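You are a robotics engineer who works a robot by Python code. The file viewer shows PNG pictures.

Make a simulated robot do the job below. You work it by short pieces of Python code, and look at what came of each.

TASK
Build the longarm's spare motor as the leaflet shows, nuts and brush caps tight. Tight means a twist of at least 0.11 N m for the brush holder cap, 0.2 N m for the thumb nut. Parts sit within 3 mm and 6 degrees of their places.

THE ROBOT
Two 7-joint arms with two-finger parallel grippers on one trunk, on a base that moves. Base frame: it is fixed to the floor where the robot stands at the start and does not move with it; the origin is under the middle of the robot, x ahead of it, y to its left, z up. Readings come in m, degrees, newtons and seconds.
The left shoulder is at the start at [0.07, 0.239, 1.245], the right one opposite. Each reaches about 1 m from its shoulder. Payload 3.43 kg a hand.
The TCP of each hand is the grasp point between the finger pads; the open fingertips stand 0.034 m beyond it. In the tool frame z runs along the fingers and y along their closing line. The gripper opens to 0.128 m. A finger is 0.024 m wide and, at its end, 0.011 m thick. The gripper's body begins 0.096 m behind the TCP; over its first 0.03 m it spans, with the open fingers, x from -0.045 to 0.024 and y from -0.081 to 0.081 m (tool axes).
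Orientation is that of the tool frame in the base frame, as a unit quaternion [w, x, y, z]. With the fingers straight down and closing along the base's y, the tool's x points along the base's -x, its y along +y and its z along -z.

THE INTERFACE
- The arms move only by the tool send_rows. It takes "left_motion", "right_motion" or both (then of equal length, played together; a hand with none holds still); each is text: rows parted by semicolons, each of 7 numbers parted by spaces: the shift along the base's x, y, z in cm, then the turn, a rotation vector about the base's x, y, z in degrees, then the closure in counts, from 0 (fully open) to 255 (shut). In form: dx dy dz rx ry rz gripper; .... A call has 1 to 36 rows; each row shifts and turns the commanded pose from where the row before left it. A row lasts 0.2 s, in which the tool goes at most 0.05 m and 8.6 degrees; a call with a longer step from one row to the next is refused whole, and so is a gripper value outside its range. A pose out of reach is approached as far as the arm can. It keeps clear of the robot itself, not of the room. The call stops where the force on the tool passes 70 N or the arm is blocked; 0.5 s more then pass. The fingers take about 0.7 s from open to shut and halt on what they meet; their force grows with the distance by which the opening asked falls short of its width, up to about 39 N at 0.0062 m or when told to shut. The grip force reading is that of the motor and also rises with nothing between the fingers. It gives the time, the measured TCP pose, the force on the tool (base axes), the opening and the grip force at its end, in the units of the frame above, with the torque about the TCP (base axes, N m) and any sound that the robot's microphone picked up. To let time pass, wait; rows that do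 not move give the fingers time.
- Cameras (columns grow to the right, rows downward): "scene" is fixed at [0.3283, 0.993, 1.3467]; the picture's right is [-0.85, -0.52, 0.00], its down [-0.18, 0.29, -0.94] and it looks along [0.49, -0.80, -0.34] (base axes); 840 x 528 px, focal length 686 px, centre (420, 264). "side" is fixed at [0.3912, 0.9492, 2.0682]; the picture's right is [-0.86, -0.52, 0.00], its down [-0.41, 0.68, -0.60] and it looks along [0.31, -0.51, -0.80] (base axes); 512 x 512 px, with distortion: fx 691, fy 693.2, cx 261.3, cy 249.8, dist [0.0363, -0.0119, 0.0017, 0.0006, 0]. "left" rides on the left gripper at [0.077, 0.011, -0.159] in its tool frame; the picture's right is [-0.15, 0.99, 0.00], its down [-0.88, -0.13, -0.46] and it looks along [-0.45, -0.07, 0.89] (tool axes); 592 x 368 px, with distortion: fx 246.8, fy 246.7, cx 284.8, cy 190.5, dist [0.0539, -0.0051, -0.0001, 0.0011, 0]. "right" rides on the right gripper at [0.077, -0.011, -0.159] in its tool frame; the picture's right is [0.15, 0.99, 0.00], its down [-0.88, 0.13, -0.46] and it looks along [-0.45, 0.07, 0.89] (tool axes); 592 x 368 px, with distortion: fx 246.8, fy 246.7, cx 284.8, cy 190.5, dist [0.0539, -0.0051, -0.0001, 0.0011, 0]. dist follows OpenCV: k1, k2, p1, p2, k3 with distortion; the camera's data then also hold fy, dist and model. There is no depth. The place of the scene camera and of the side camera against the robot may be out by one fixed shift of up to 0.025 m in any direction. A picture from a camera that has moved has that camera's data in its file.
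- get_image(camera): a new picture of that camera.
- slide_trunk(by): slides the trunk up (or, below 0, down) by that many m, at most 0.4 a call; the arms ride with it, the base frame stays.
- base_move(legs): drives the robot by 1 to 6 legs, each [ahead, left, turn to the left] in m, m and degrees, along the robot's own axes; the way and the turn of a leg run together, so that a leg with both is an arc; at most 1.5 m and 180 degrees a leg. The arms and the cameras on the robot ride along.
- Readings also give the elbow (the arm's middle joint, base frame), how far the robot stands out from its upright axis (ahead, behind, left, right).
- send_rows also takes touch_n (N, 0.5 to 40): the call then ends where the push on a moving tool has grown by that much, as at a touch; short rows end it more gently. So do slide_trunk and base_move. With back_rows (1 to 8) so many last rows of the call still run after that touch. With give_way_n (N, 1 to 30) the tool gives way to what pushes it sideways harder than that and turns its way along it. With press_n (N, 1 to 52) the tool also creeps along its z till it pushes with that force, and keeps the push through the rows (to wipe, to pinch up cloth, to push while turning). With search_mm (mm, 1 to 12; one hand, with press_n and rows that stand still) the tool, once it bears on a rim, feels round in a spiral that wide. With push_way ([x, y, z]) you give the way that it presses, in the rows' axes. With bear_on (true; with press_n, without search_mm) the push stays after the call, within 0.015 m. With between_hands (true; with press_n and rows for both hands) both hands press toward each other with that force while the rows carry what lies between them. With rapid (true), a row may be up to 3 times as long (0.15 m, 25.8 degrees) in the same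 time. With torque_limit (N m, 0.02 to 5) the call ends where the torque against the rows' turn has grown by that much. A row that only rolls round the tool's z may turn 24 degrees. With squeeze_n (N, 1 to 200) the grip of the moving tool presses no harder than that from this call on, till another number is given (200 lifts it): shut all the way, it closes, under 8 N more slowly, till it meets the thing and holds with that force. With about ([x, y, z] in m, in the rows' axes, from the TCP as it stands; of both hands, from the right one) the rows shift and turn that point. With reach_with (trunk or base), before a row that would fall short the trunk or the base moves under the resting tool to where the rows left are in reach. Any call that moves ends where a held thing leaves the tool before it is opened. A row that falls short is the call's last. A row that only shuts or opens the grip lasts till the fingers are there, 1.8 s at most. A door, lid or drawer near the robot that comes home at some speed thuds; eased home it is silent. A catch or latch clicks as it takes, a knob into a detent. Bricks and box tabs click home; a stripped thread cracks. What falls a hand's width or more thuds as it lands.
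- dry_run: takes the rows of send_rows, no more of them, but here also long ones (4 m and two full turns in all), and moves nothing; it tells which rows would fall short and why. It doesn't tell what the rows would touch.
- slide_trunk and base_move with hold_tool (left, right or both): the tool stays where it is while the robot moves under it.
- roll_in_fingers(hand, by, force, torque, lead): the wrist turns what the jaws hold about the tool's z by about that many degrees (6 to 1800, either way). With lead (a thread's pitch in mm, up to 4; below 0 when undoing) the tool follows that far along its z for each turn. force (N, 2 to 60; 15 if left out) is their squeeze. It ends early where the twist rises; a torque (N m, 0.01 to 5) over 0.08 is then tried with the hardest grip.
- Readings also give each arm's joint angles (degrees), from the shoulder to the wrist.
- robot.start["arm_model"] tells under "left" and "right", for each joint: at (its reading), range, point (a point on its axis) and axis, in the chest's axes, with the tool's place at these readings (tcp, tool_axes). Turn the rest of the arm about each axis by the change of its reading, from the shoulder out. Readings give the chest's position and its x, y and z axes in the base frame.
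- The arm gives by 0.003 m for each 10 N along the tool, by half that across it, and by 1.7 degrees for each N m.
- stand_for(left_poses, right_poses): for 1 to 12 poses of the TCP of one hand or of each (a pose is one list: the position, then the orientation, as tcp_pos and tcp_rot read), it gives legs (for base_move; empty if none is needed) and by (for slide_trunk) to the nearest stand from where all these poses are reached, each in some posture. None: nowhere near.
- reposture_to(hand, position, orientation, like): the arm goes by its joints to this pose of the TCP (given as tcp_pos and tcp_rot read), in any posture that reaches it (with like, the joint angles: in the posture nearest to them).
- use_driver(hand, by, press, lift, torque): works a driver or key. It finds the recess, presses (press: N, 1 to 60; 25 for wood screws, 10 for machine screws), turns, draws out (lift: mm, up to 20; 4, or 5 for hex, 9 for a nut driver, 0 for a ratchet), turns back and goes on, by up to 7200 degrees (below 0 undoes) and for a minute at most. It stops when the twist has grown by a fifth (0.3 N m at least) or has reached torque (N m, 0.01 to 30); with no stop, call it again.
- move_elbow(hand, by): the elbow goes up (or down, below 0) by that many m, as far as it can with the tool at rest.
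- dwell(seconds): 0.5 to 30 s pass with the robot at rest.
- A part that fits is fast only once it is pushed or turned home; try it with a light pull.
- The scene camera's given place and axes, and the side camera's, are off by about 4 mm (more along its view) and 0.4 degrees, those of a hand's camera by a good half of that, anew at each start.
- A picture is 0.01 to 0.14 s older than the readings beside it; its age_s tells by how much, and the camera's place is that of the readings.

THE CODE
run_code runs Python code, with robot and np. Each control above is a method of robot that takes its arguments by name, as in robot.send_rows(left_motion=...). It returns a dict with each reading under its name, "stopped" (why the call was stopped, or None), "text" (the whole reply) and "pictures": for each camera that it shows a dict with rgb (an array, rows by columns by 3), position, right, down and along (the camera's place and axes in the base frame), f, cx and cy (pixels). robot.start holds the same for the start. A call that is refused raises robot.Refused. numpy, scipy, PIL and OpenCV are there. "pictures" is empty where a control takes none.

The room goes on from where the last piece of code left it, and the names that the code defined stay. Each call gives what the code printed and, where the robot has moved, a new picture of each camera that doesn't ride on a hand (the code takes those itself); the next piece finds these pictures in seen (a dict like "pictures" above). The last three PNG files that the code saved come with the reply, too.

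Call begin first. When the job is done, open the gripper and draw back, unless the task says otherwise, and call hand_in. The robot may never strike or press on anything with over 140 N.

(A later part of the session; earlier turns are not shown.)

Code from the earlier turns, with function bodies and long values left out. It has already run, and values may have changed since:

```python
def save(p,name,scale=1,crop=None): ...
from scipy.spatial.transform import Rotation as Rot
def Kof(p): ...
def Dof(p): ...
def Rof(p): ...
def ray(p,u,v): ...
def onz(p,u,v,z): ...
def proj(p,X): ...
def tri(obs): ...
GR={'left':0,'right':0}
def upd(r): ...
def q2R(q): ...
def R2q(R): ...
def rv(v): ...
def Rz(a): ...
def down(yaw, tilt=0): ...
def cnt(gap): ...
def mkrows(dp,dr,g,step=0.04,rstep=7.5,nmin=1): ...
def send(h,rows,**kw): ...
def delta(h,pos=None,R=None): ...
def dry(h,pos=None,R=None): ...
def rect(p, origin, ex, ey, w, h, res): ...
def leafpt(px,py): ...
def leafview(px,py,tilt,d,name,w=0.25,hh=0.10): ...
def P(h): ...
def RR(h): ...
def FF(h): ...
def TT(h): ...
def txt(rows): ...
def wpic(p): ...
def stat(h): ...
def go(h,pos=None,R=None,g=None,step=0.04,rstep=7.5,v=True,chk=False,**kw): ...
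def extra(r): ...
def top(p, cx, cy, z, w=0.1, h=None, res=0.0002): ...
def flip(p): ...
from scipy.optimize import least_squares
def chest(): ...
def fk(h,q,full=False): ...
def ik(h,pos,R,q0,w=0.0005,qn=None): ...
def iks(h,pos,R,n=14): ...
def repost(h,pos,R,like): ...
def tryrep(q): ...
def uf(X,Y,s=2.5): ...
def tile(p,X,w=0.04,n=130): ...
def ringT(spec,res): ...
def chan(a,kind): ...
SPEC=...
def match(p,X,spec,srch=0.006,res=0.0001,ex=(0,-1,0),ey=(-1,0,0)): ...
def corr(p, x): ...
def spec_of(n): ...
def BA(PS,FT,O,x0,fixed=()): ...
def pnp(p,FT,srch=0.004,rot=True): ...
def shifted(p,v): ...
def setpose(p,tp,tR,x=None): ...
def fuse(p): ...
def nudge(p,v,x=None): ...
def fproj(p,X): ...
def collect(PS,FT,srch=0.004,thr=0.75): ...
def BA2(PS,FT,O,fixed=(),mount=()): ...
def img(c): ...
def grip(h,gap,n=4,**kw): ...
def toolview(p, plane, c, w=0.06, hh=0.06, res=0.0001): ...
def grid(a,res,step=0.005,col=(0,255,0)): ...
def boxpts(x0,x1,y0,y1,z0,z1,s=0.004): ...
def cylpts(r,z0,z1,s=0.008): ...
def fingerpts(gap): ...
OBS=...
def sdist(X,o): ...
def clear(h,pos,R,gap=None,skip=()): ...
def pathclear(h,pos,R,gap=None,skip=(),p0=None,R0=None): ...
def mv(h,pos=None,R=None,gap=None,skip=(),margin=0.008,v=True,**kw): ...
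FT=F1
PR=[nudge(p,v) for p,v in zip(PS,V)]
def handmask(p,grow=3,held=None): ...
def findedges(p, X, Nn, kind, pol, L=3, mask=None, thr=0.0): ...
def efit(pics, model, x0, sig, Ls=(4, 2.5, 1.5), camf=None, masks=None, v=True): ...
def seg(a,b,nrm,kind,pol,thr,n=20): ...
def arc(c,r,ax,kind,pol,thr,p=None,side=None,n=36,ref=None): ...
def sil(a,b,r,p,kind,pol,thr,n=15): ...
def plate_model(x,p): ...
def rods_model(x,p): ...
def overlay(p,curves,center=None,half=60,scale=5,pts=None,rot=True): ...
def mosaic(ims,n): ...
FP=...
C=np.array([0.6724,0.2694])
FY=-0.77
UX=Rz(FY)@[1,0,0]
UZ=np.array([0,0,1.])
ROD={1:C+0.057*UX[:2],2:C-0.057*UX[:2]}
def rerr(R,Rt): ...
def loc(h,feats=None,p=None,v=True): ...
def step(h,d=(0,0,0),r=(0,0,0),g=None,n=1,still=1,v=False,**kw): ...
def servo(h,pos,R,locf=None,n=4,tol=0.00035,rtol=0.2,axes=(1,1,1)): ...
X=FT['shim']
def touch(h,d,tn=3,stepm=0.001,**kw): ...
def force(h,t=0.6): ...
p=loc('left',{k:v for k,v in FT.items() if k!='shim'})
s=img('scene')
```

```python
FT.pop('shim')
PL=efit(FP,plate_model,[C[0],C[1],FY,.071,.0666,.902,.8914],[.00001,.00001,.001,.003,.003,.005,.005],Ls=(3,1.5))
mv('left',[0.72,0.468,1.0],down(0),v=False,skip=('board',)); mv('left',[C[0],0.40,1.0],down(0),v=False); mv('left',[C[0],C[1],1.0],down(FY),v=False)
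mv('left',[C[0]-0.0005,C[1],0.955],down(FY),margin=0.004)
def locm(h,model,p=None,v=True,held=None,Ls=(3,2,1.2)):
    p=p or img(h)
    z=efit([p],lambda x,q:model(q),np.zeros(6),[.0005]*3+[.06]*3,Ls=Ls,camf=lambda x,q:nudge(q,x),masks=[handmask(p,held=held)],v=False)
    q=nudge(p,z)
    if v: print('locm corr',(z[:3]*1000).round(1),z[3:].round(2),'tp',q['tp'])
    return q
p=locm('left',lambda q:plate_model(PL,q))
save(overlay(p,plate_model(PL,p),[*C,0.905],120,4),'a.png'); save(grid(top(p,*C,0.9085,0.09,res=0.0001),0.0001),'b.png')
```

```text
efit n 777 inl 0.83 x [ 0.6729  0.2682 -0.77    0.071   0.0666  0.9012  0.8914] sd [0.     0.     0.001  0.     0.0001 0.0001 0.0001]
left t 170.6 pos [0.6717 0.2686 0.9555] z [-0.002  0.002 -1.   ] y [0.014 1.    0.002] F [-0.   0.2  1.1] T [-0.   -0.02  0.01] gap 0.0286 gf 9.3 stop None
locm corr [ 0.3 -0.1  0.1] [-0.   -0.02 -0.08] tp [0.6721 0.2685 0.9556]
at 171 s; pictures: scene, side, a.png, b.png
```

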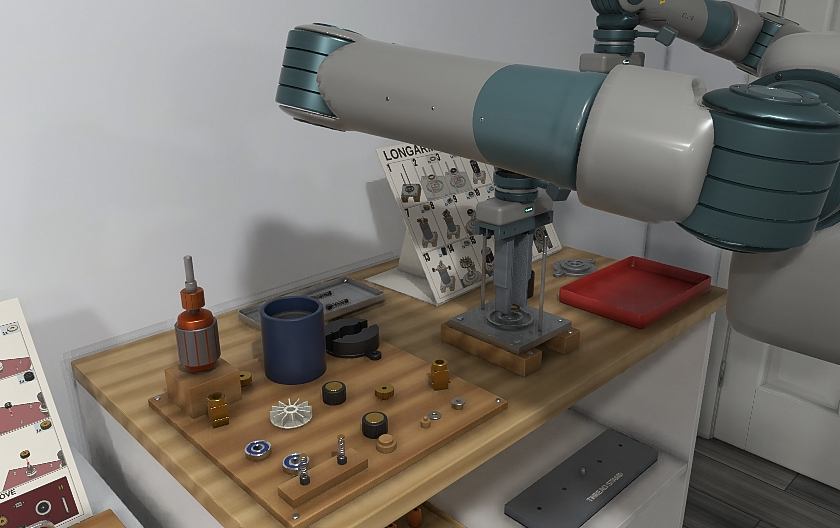

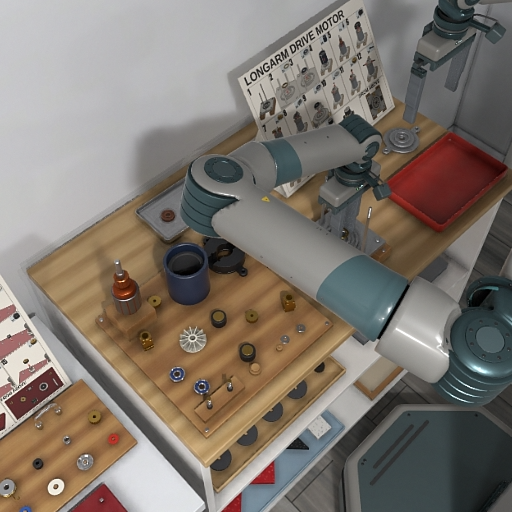

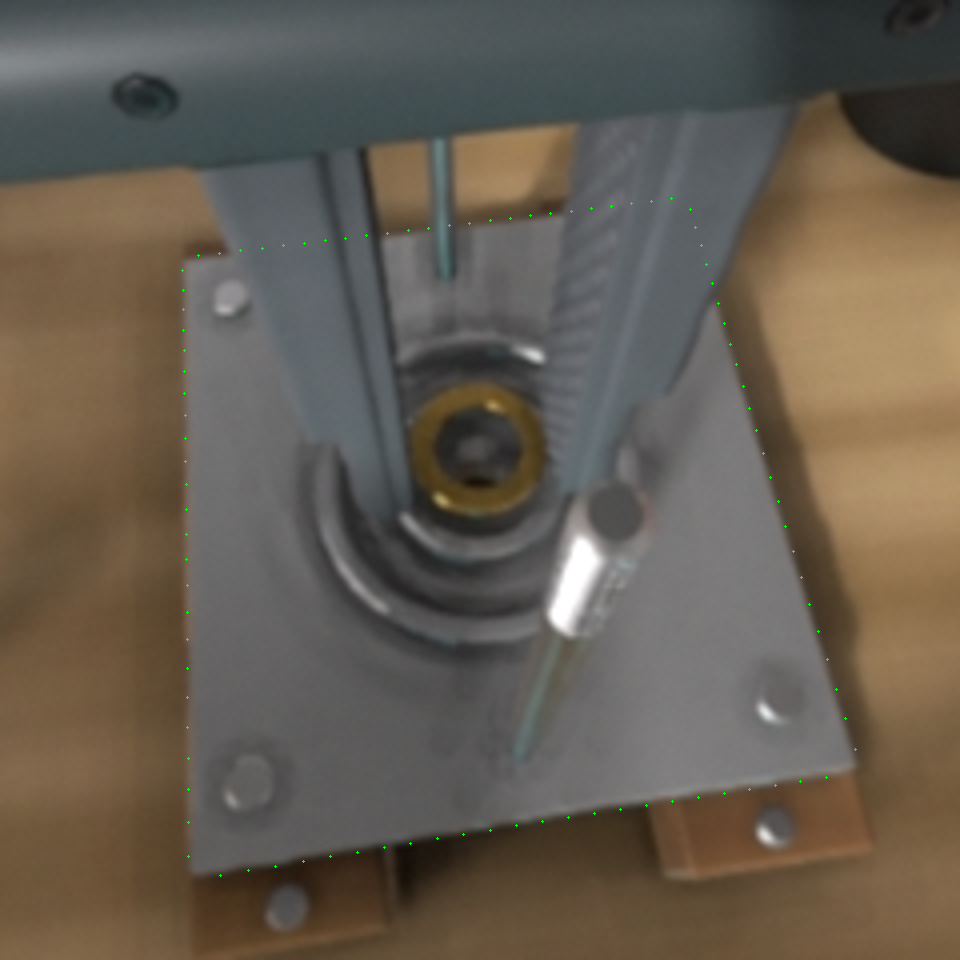

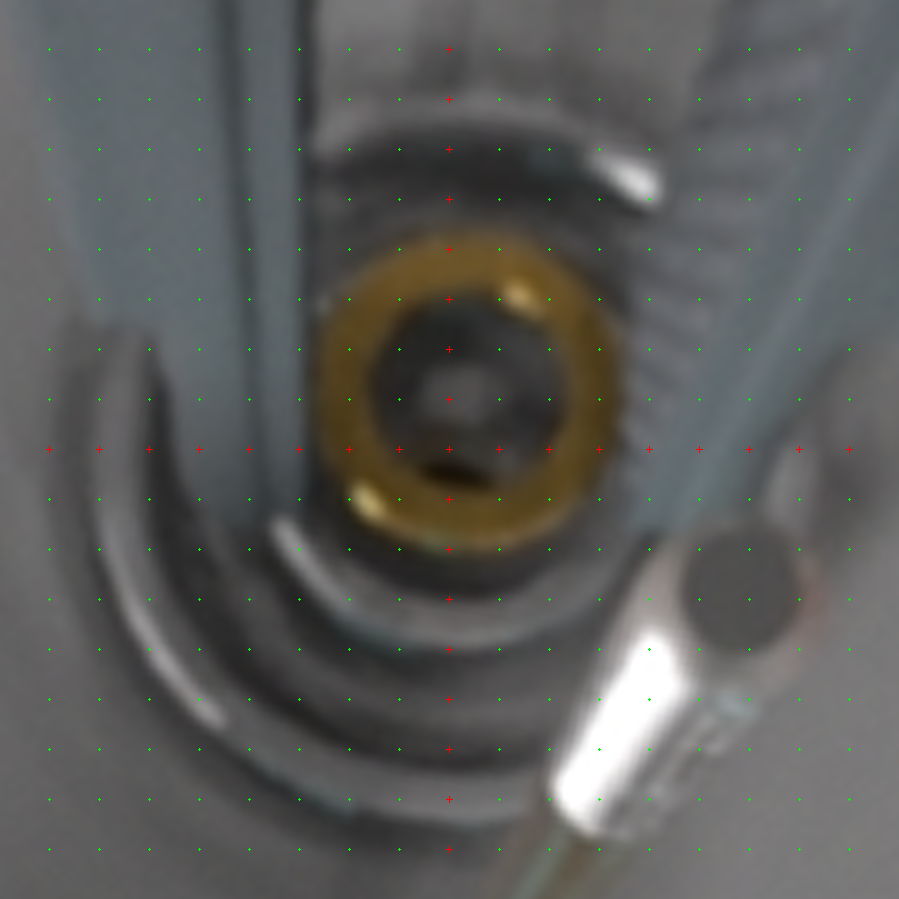

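```python
def rob(r,c=1.5): return np.sign(r)*c*np.sqrt(np.log1p((r/c)**2))
def efit(pics,model,x0,sig,Ls=(4,2.5,1.5),camf=None,masks=None,v=True,w=0.3):
    x=np.array(x0,float); x0=x.copy(); sig=np.array(sig,float)
    masks=masks or [handmask(p) if 'tp' in p else None for p in pics]; cf=camf or (lambda x,p:p)
    for L in Ls:
        D=[]
        for p,m in zip(pics,masks):
            q=cf(x,p); D.append([findedges(q,np.stack([c[0],c[1]],1),c[2],c[3],c[4],L,m,c[5]) for c in model(x,q)])
        def raw(z):
            xx=x0+z*sig; r=[np.zeros(0)]
            for p,d in zip(pics,D):
                q=cf(xx,p)
                for c,(ok,e,n) in zip(model(xx,q),d):
                    if ok.any(): r.append(((fproj(q,c[0][ok])-e[ok])*n[ok]).sum(1))
            return np.concatenate(r)
        s=least_squares(lambda z:np.r_[rob(raw(z)/w,max(1.5,L)),z],(x-x0)/sig,max_nfev=30,diff_step=1e-4); x=x0+s.x*sig
    r=raw(s.x); sd=np.sqrt(np.diag(np.linalg.inv(s.jac.T@s.jac+np.eye(len(x))*1e-6)))*sig
    if v: print('efit n',len(r),'inl',round(float((np.abs(r)<0.5).mean()),2) if len(r) else 0,'x',x,'sd',sd)
    return x
PL=efit(FP,plate_model,[C[0],C[1],FY,.071,.0666,.902,.8914],[.000001,.000001,.001,.003,.003,.005,.005],Ls=(3,1.5))
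lf=lambda: locm('left',lambda q:plate_model(PL,q),v=False)
p=servo('left',[C[0]-0.0005,C[1],0.948],down(FY),lf)
touch('left',[0,0,-0.008],2.5,0.0005)
p=lf(); print(p['tp'])
save(grid(top(p,*C,0.909,0.09,res=0.0001),0.0001),'b.png')
```

```text
efit n 764 inl 0.7 x [ 0.6724  0.2694 -0.7701  0.0706  0.0656  0.9033  0.8916] sd [0.     0.     0.001  0.     0.0001 0.0001 0.0001]
 servo err mm [-0.2   0.05 -6.27] deg [-0.17 -0.1   0.15]
 servo err mm [-0.47 -1.27  0.39] deg [ 0.21  0.17 -0.35]
 servo err mm [-0.15  0.23 -0.03] deg [0.06 0.11 0.18]
 servo err mm [ 0.13 -0.02 -0.23] deg [-0.3  -0.22  0.23]
 servo err mm [-0.22  0.16  0.26] deg [-0.05  0.08 -0.36]
   >> stopped in row 14 (left hand): the force on the tool changed by as much as was asked; the commanded pose now lies on the row's line, as far along as the tool got
left t 177.8 pos [0.6723 0.2682 0.9432] z [ 0.002  0.    -1.   ] y [0.008 1.    0.   ] F [-0.1  0.1  0. ] T [0.01 0.01 0.  ] gap 0.0286 gf 9.6 stop stopped in row 14 (left hand): the force on the tool changed by as much as was asked; the commanded pose now lies on the row's line, as far along as the tool got
[0.6727 0.2692 0.9427]
at 178 s; pictures: scene, side, b.png
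```

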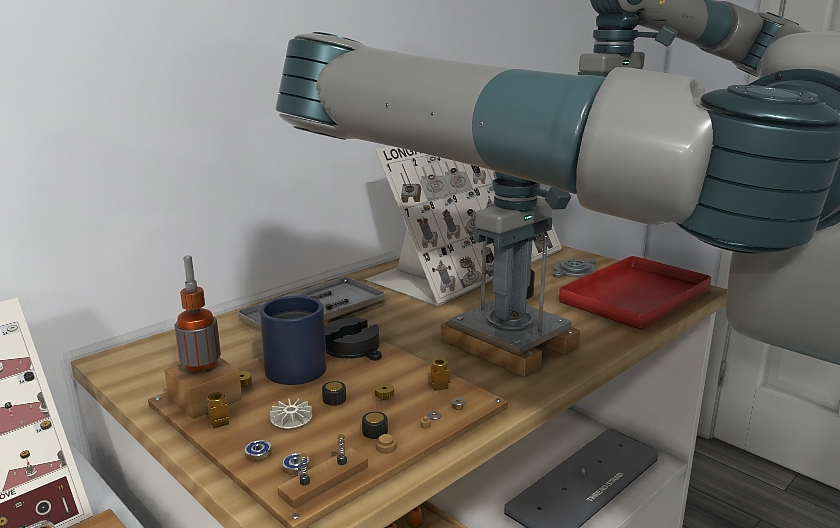

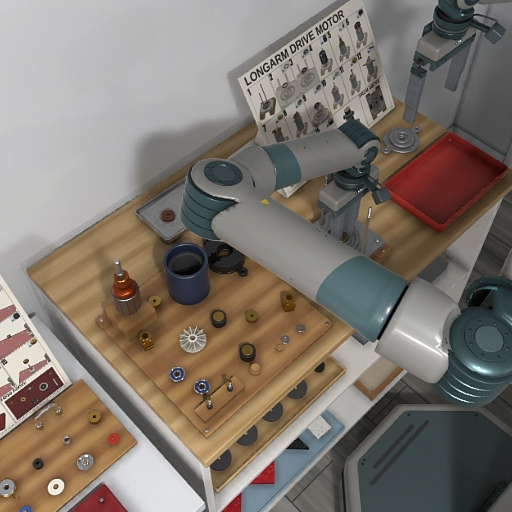

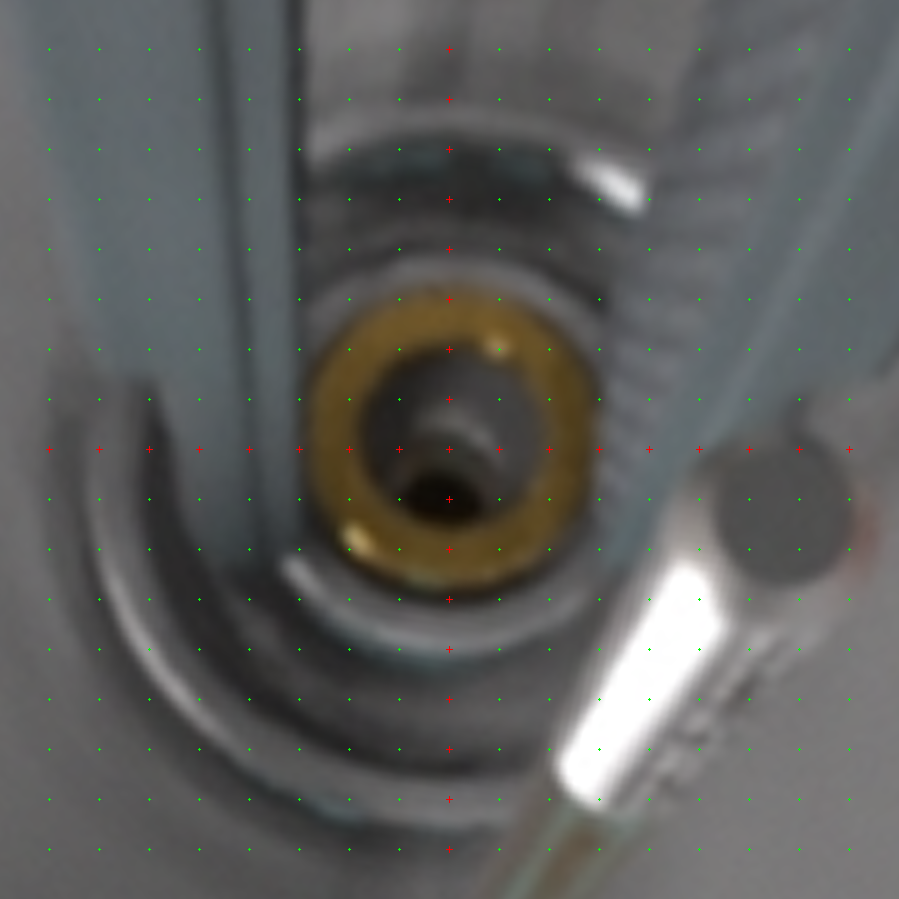

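```python
step('left',[-0.0010,0.0002,0.0003],still=2)
p=lf(); print(p['tp']); a=grid(top(p,*C,0.909,0.06,res=0.0001),0.0001)
Y,s=match(p,np.array([*C,0.9108]),SPEC['shim'],0.003); print((Y[:2]-C)*1000,s)
save(a,'a.png')
```

```text
[0.6715 0.2696 0.9432]
[-0.6  0.3] 0.8773491382598877
at 179 s; pictures: scene, side, a.png
```

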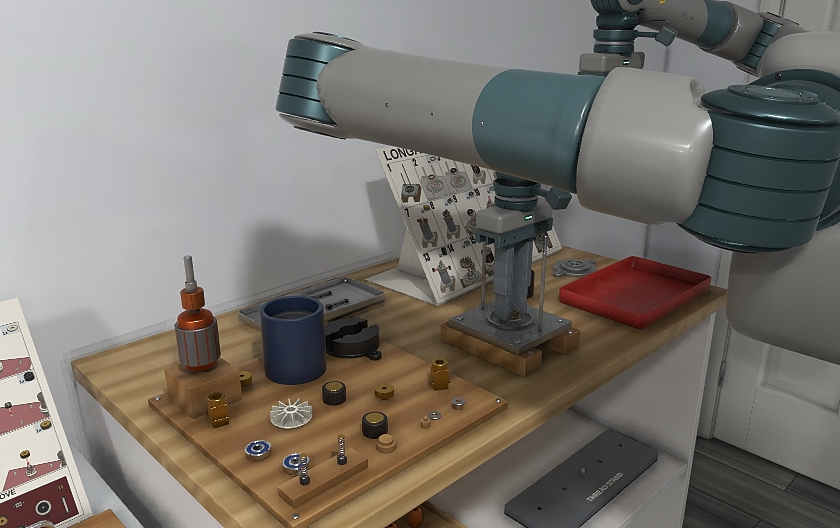

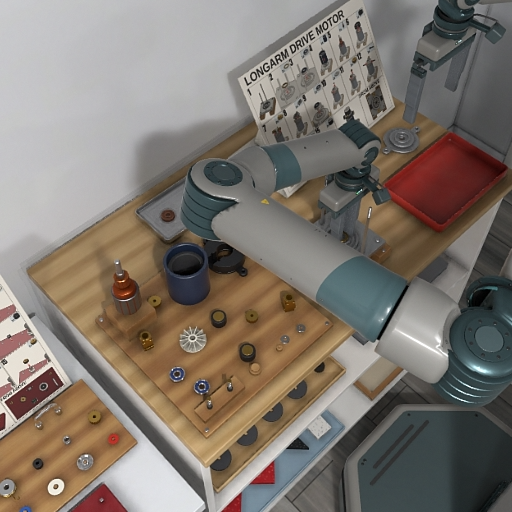

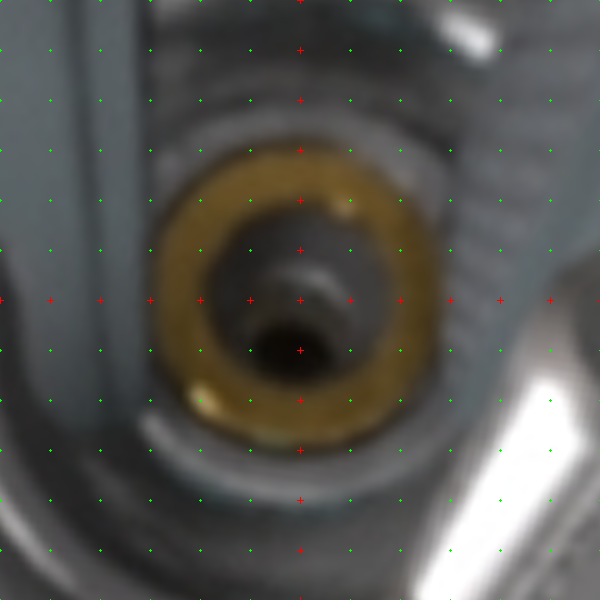

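```python
grip('left',0.036,n=4); step('left',[0,0,0.03],n=3); 
mv('left',[C[0]+0.012,C[1]+0.01,0.99],down(FY),gap=0.06,margin=0.004)
p=lf(); save(np.hstack([grid(top(p,*C,z,0.06,res=0.0001),0.0001) for z in(0.909,0.901)]),'a.png')
```

```text
left t 181.8 pos [0.6832 0.2785 0.9903] z [-0.001 -0.006 -1.   ] y [ 0.014  1.    -0.006] F [-0.5 -0.1 -0.5] T [-0.02  0.   -0.02] gap 0.0603 gf 0.0 stop None
at 182 s; pictures: scene, side, a.png
```

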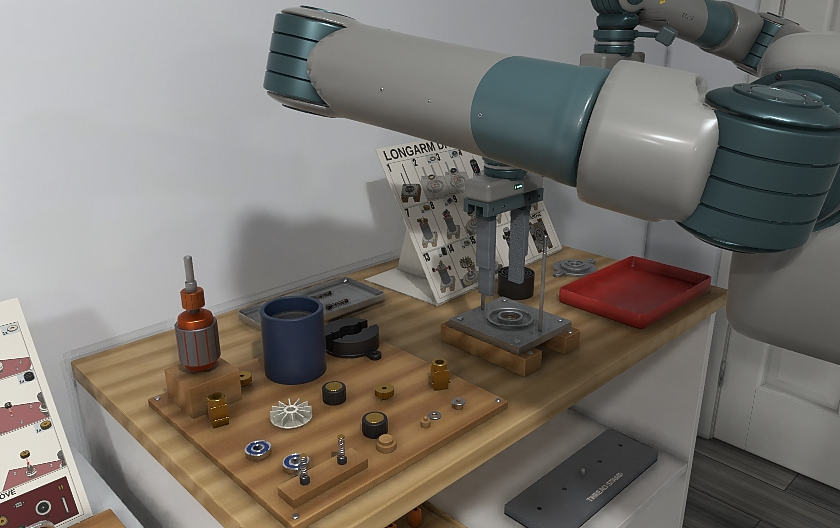

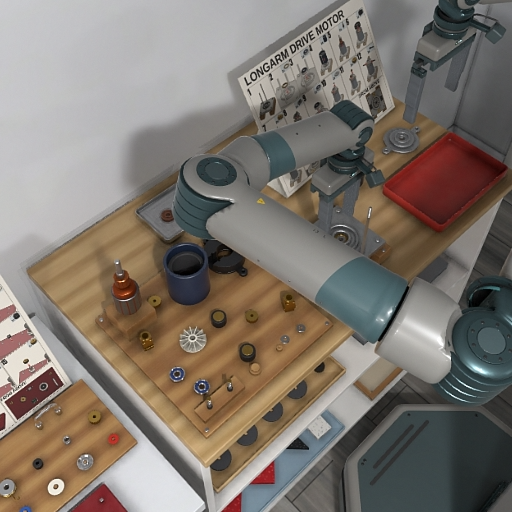

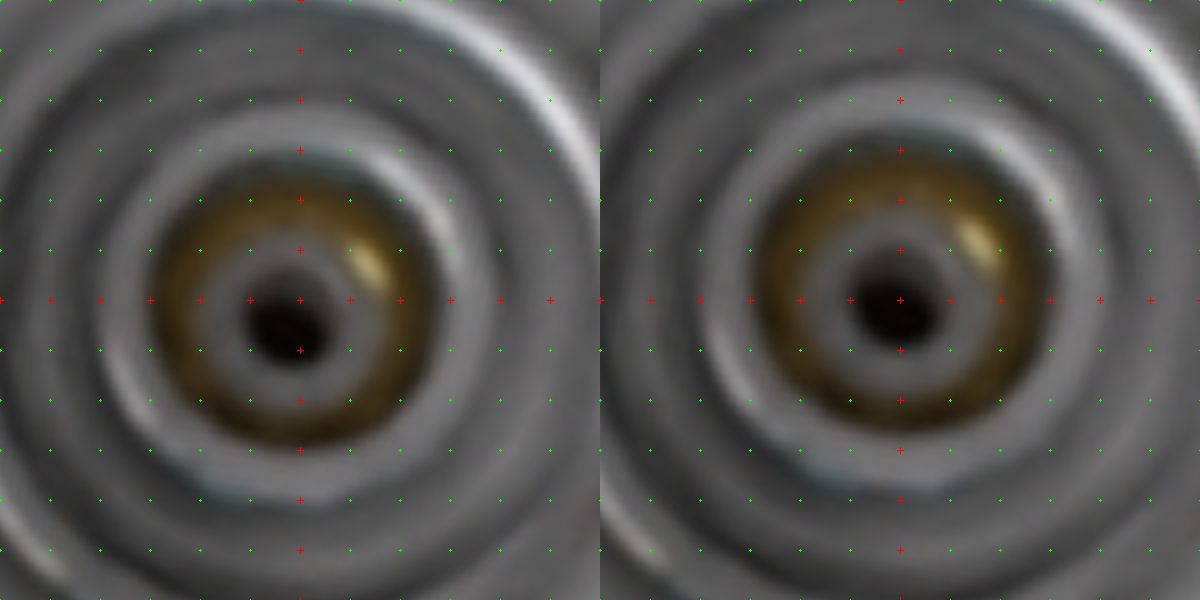

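```python
ZB=0.8715
mv('left',[C[0],0.40,1.0],down(0),v=False,gap=0.042)
X=FT['brg2']; mv('left',[X[0],X[1],1.0],down(0),v=False); mv('left',[X[0],X[1],0.925],down(0),v=False,margin=0.004)
p=servo('left',[X[0],X[1],0.920],down(0))
step('left',[0,0,X[2]-0.004+0.034-0.920],n=3)
p=servo('left',[X[0],X[1],X[2]-0.004+0.034],down(0),n=2)
grip('left',0,n=6,squeeze_n=15); stat('left')
step('left',[0,0,0.02],n=4,v=True); FT.pop('brg2'); OBS.pop('brg2')
p=loc('left'); 
def inhand(p,spec,z,srch=0.004):
    Y,s=match(p,p['tp']+p['tR'][:,2]*z,spec,srch,ex=-p['tR'][:,1],ey=p['tR'][:,0]); o=p['tR'].T@(Y-p['tp']); print('in hand',(o*1000).round(2),round(s,2)); return o
oh=inhand(p,SPEC['brg'],0.030)
save(grid(toolview(p,'z',[0,0,0.030],0.06,0.06,0.0001),0.0001),'a.png')
```

```text
servo err mm [ 0.51  0.44 -4.68] deg [ 0.12  0.01 -0.1 ]
 servo err mm [-0.45  0.21 -0.19] deg [ 0.09  0.04 -0.05]
 servo err mm [-0.02 -0.48 -0.08] deg [ 0.17  0.03 -0.02]
 servo err mm [-0.12 -0.18  0.18] deg [-0.21 -0.41 -0.08]
 servo err mm [-0.06 -0.22 -0.05] deg [-0.14  0.28  0.35]
 servo err mm [-0.35 -0.08  0.14] deg [-0.07  0.28  0.41]
 servo err mm [-0.2  -0.74  0.49] deg [ 0.22 -0.09 -0.18]
 servo err mm [0.53 0.32 0.13] deg [-0.12  0.12 -0.16]
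left t 194.7 pos [0.635  0.7017 0.9116] z [ 0.  0. -1.] y [-0.002  1.     0.   ] F [-1.1 -1.4  0.1] T [ 0.03 -0.02  0.02] gap 0.0289 gf 15.0 stop None
left t 196.0 pos [0.6366 0.7012 0.9307] z [ 0.  0. -1.] y [-0.004  1.     0.   ] F [-0.5  1.3 -0.6] T [0.02 0.   0.  ] gap 0.0289 gf 14.5 stop None
loc ['cap2', 'nut1', 'wash2'] corr [-0.8  0.   0.3] tp [0.6351 0.7015 0.9306] res 0.5
in hand [ 0.1 -0.  30. ] 0.83
at 196 s; pictures: scene, side, a.png
```

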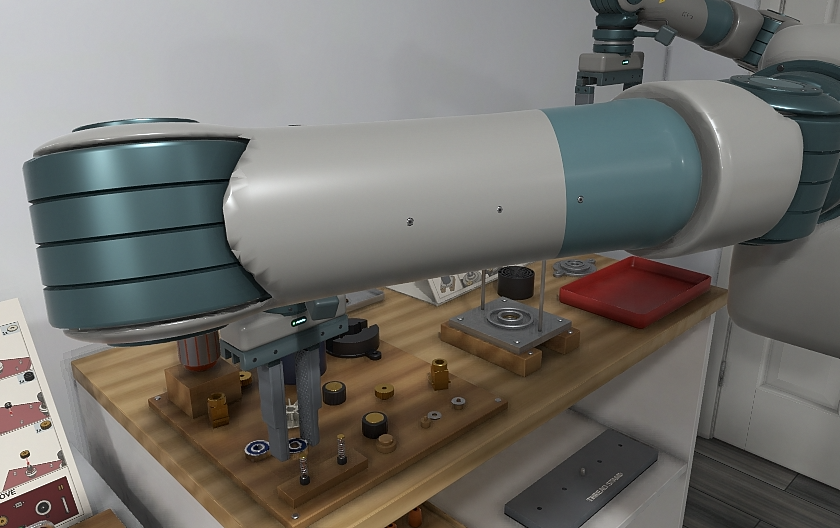

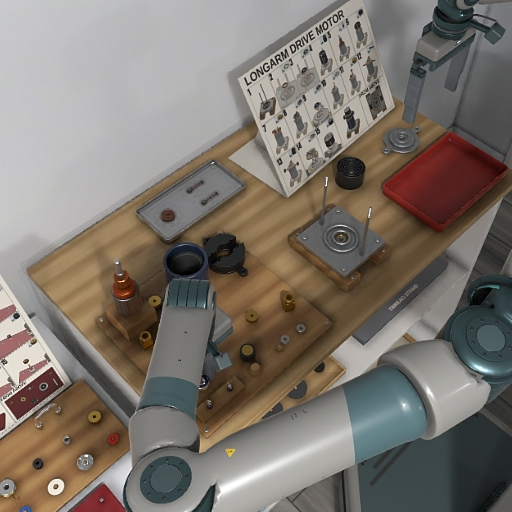

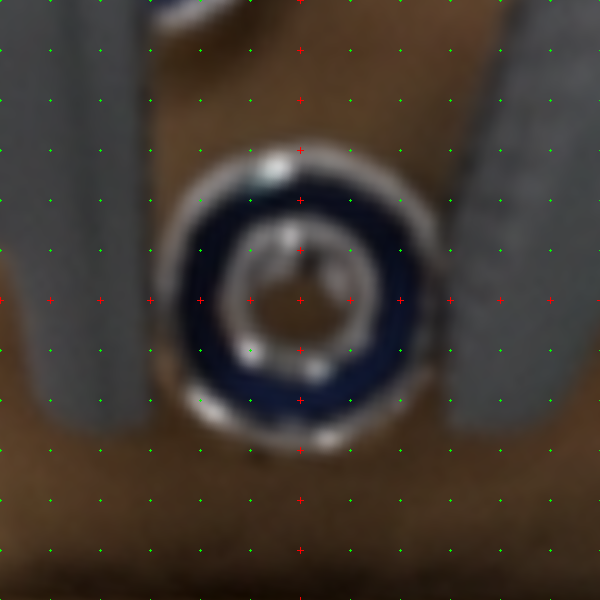

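```python
def servo(h,pos,R,locf=None,n=4,tol=0.00035,rtol=0.4,axes=(1,1,1),ztol=0.0006):
    locf=locf or (lambda: loc(h,v=False))
    for i in range(n+1):
        p=locf(); d=(np.array(pos)-p['tp'])*axes; r=rerr(p['tR'],R); dz=d@R[:,2]; dl=np.linalg.norm(d-R[:,2]*dz)
        ok=dl<tol and abs(dz)<ztol and np.linalg.norm(r)<rtol
        if ok or i==n or i==0: print(' servo',i,'err mm',(d*1000).round(2),'deg',r.round(2))
        if ok or i==n: break
        assert np.linalg.norm(d)<0.012
        step(h,d*(1 if np.linalg.norm(d)>0.0015 else 0.75),r*(0.9 if np.linalg.norm(r)>0.8 else 0.5) if np.linalg.norm(r)>rtol*0.7 else (0,0,0),still=2)
    return p
mv('left',[0.65,0.66,1.0],down(0),v=False); mv('left',[C[0],0.40,1.0],down(FY),v=False); mv('left',[C[0],C[1],1.0],down(FY),v=False)
mv('left',[C[0],C[1],0.956],down(FY),margin=0.004,v=False)
p=servo('left',[C[0]-0.0001,C[1],0.9505],down(FY),lf,n=6,tol=0.00025)
touch('left',[0,0,-0.009],4,0.0005)
p=lf(); print(p['tp'],force('left'))
save(grid(top(p,*C,0.912,0.08,res=0.0001),0.0001),'b.png')
```

```text
servo 0 err mm [ 0.12  0.38 -3.73] deg [-0.16  0.12  0.  ]
 servo 3 err mm [ 0.09 -0.05  0.16] deg [-0.12  0.11  0.01]
left t 209.1 pos [0.6724 0.2689 0.9438] z [ 0.004  0.    -1.   ] y [0.012 1.    0.001] F [ 0.8 -0.6  1.3] T [-0.08  0.01  0.02] gap 0.0289 gf 14.8 stop None
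[0.6723 0.2699 0.9429] (array([ 1.3329, -1.6258,  0.6   ]), array([-0.0776,  0.0219, -0.05  ]))
at 210 s; pictures: scene, side, b.png
```

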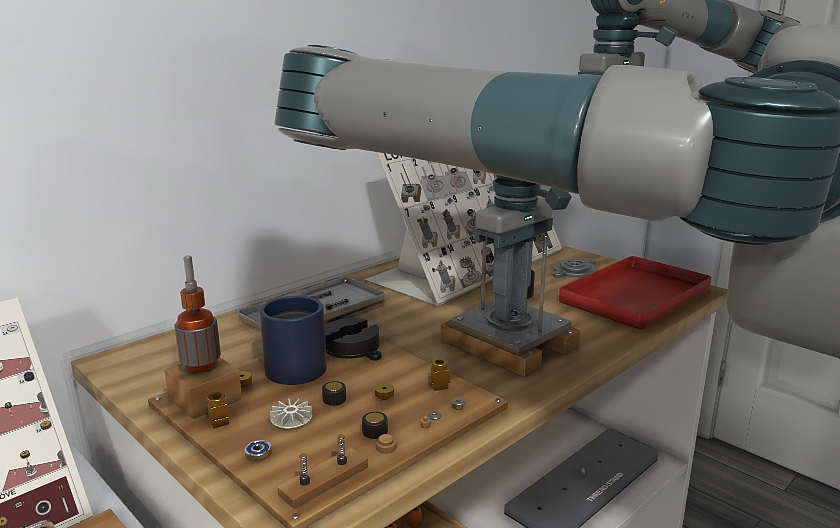

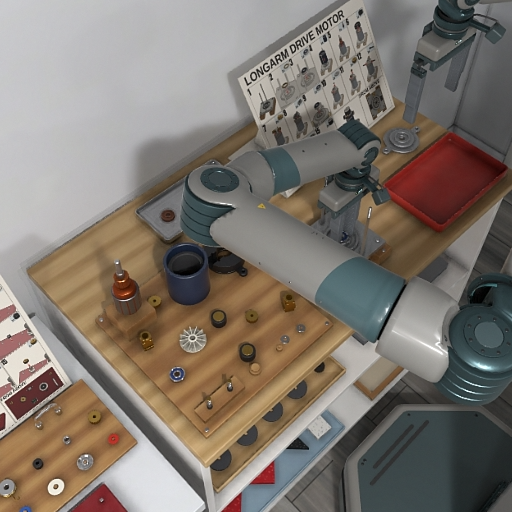

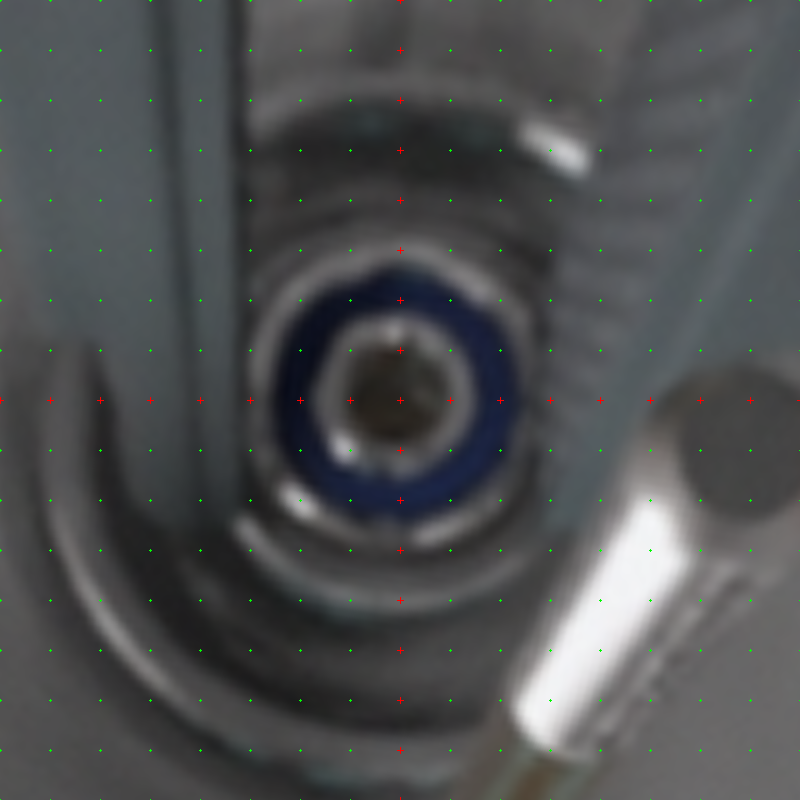

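```python
grip('left',0.038,n=3); step('left',[0,0,0.012],n=2); grip('left',0,n=5)
touch('left',[0,0,-0.015],3,0.0007); p=lf(); print('touch',p['tp'])
step('left',[0,0,-0.004],n=4,still=2,v=True); p=lf(); print('press',p['tp'])
step('left',[0,0,0.03],n=3); mv('left',[C[0]+0.012,C[1]+0.01,0.99],down(FY),gap=0.06,margin=0.004,v=False)
p=lf(); save(np.hstack([grid(top(p,*C,z,0.06,res=0.0001),0.0001) for z in(0.909,)]),'a.png')
```

```text
>> stopped in row 16 (left hand): the force on the tool changed by as much as was asked; the commanded pose now lies on the row's line, as far along as the tool got
left t 218.0 pos [0.6723 0.2683 0.9481] z [-0.     0.002 -1.   ] y [0.016 1.    0.002] F [-0.2 -0.6 -0.4] T [-0.01 -0.02 -0.02] gap 0.0 gf 14.3 stop stopped in row 16 (left hand): the force on the tool changed by as much as was asked; the commanded pose now lies on the row's line, as far along as the tool got
touch [0.6725 0.2696 0.9456]
left t 219.2 pos [0.6721 0.2684 0.948 ] z [ 0.  0. -1.] y [0.016 1.    0.   ] F [-1.1  1.6  9.7] T [-0.02  0.    0.03] gap 0.0 gf 14.8 stop None
press [0.6721 0.2697 0.9455]
at 222 s; pictures: scene, side, a.png
```

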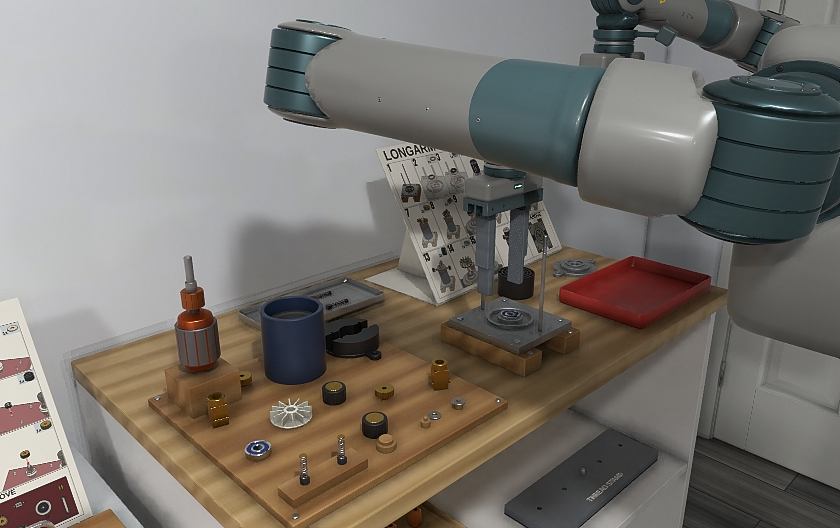

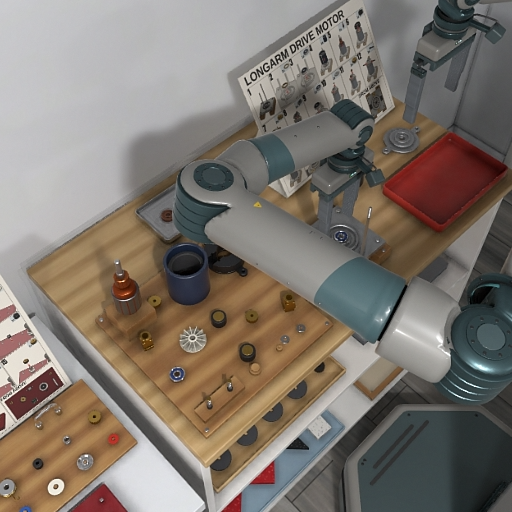

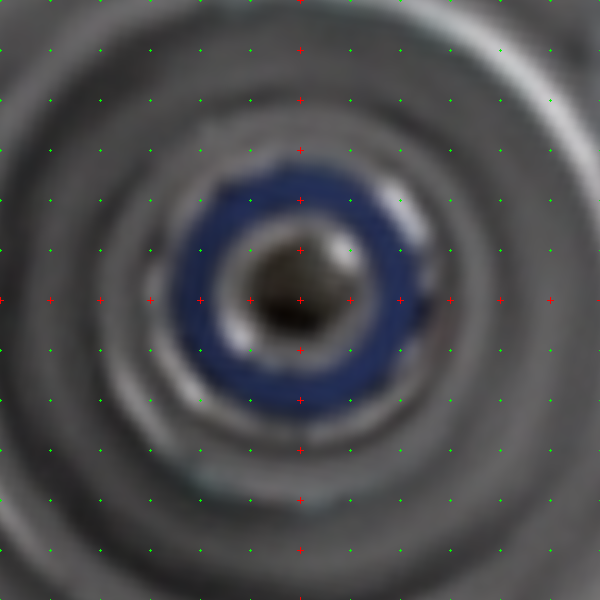

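```python
mv('left',[C[0],C[1],0.975],down(FY),margin=0.004,v=False); grip('left',0,n=5); mv('left',[C[0],C[1],0.952],down(FY),margin=0.004,v=False)
touch('left',[0,0,-0.010],3,0.0007); p=lf(); print('touch',p['tp'],p['tp0'])
step('left',[0,0,-0.008],n=6,still=2,v=True); p=lf(); print('press',p['tp'],p['tp0'])
step('left',[0,0,0.03],n=3); mv('left',[C[0],C[1],1.02],down(0),v=False,margin=0.004)
mv('left',[0.70,0.45,1.04],down(0),gap=0.128,v=False)
ST_=[]
for pos,yaw in[([0.80,0.50,1.03],0),([0.85,0.50,1.03],0),([0.83,0.44,1.0],-90),([0.83,0.52,1.02],90)]:
    try: mv('left',pos,down(yaw),v=False); ST_.append(loc('left'))
    except Exception as e: print(e)
save(mosaic([flip(p) for p in ST_],2),'a.png',1.5)
```

```text
>> stopped in row 10 (left hand): the force on the tool changed by as much as was asked; the commanded pose now lies on the row's line, as far along as the tool got
left t 230.1 pos [0.6712 0.2701 0.9471] z [ 0.006 -0.001 -1.   ] y [ 0.008  1.    -0.001] F [ 0.5 -0.1  0.3] T [0.   0.   0.02] gap 0.0002 gf 24.0 stop stopped in row 10 (left hand): the force on the tool changed by as much as was asked; the commanded pose now lies on the row's line, as far along as the tool got
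touch [0.6709 0.2712 0.9456] [0.6716 0.2705 0.9473]
left t 231.8 pos [0.6712 0.27   0.947 ] z [ 0.006 -0.003 -1.   ] y [ 0.008  1.    -0.003] F [-0.4  0.7 18.7] T [ 0.12  0.17 -0.03] gap 0.0002 gf 23.7 stop None
press [0.671  0.2712 0.9456] [0.6716 0.2703 0.9473]
loc ['cap1', 'fan'] corr [0.4 0.2 0.3] tp [0.8001 0.5003 1.0297] res 0.15
no landmarks
loc ['nut1', 'wash2', 'wash1'] corr [-0.5  0.3  0.3] tp [0.8298 0.4409 0.9997] res 0.26
clearance [(0.0037, 'stator'), (0.0603, 'carrier'), (0.0932, 'rotor'), (0.0933, 'board')]
at 242 s; pictures: scene, side, a.png
```

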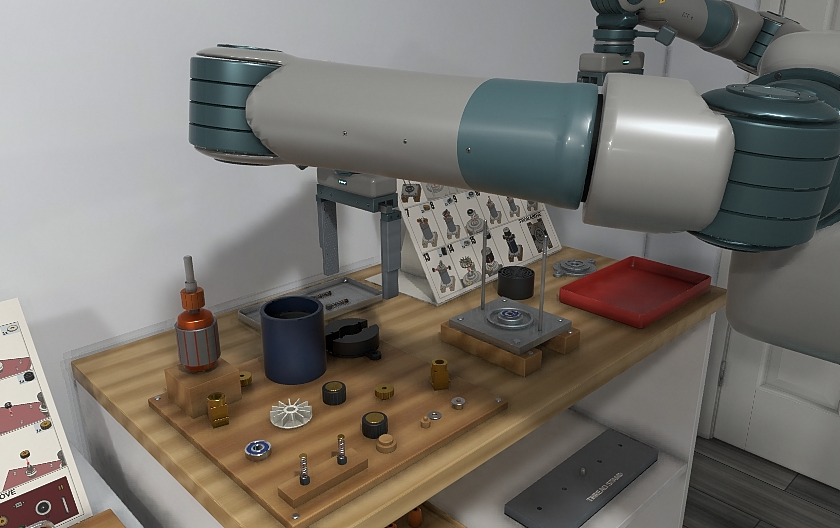

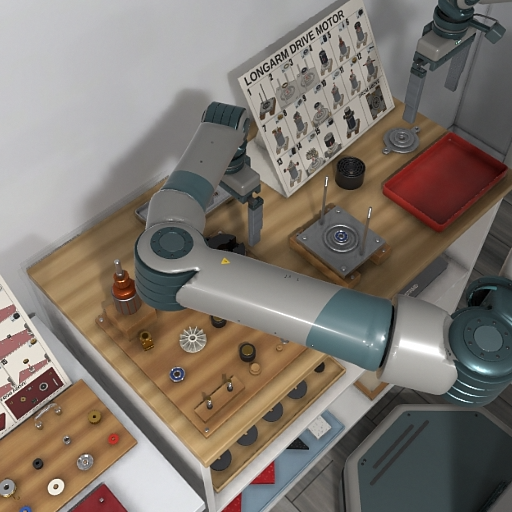

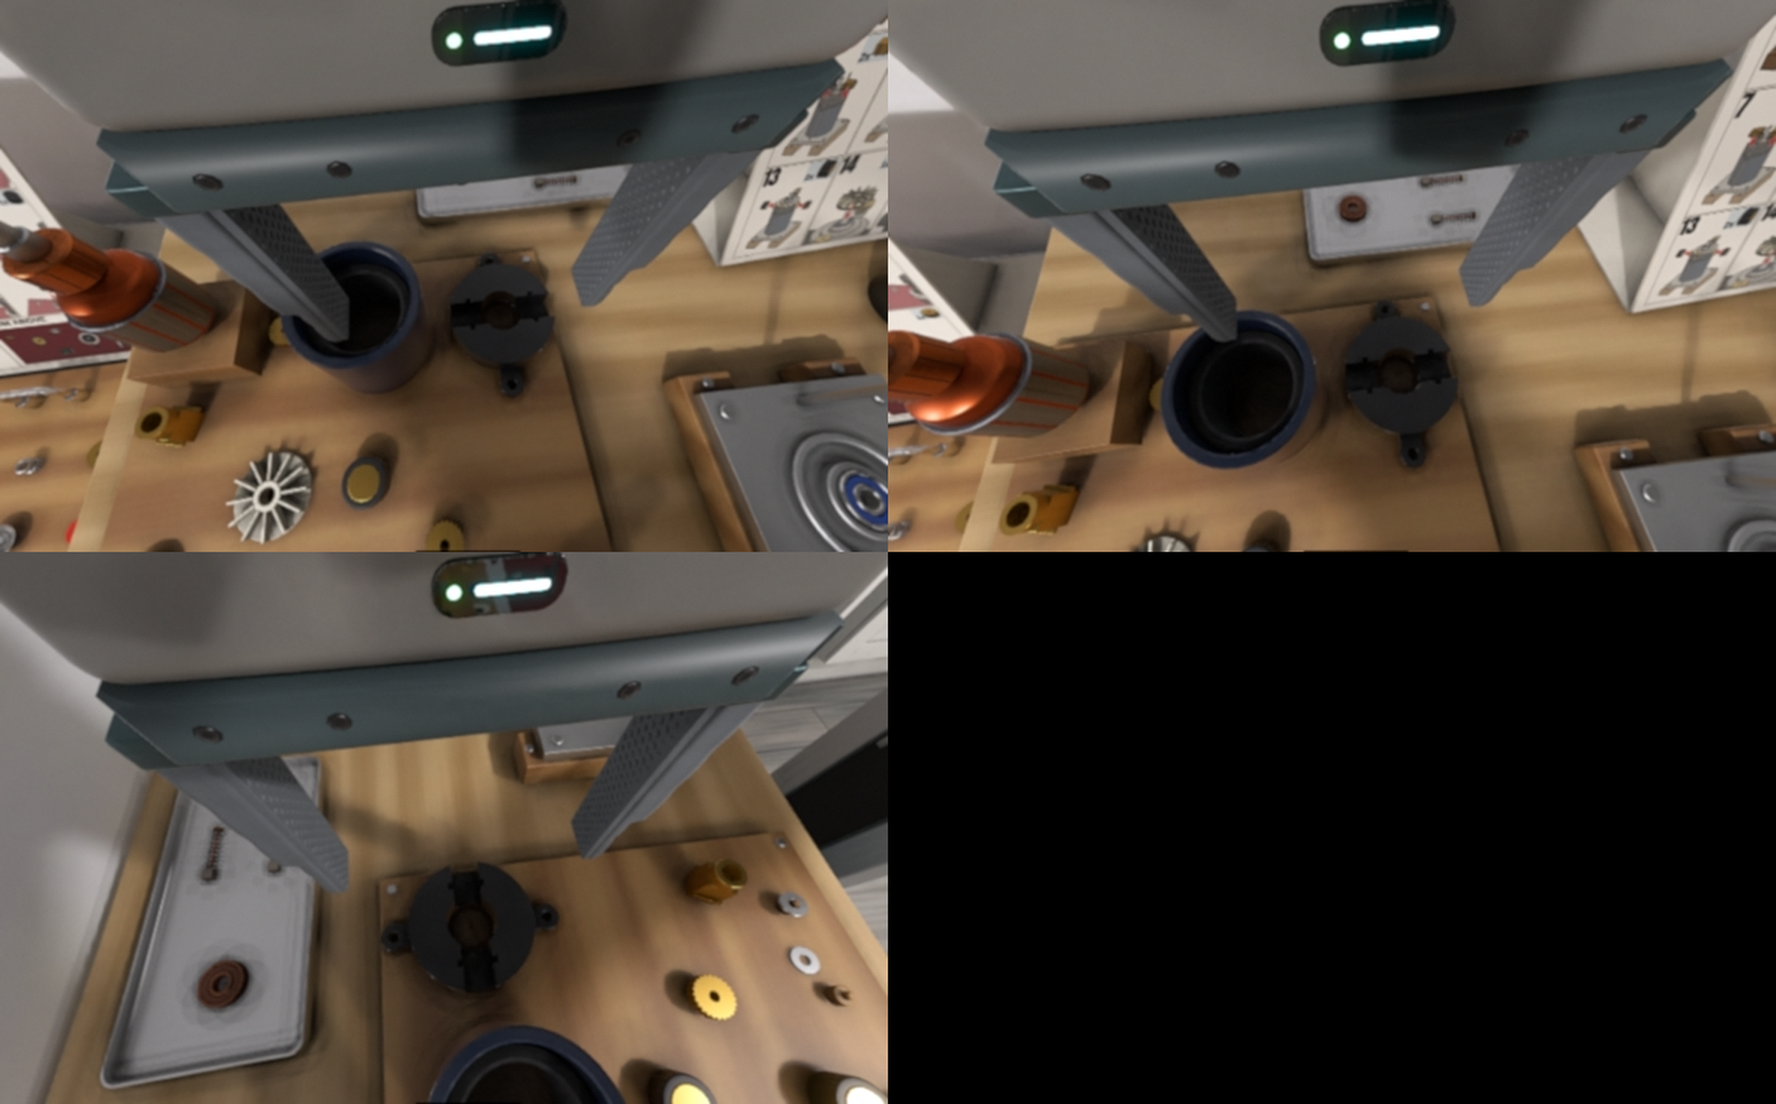

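```python
def stator_model(x,p):
    cx,cy,r,zt,zb=x
    return [arc([cx,cy,zt-0.0005],r,UZ,'blue',1,0.05,p,'far'),arc([cx,cy,zb],r,UZ,'blue',1,0.04,p,'near')]+sil([cx,cy,zb+.005],[cx,cy,zt-.005],r,p,'blue',1,0.04)
def sees(p,X,m=20,vmax=235):
    uv=fproj(p,X)[0]; return m<uv[0]<592-m and m<uv[1]<vmax and (np.array(X)-p['position'])@p['along']>0.08
SS=[p for p in PR+ST_ if sees(p,[.827,.566,.96],5)]; print(len(SS))
XS=efit(SS,stator_model,[.827,.565,.042,.965,.8715],[.004,.004,.002,.005,.0005],Ls=(5,3,1.5))
save(mosaic([overlay(p,stator_model(XS,p),[XS[0],XS[1],.94],75,3) for p in SS[-8:]],4),'a.png')
def gamma(a,g=0.5): return (255*(a/255.)**g).astype(np.uint8)
save(mosaic([grid(gamma(top(p,0.825,0.466,z,0.14,res=0.00025)),0.00025,0.01) for z in (0.901,0.880) for p in ST_],3),'b.png')
```

```text
11
efit n 550 inl 0.59 x [0.8235 0.5707 0.0426 0.9656 0.8739] sd [0.0001 0.     0.     0.0001 0.0001]
at 242 s; pictures: a.png, b.png
```

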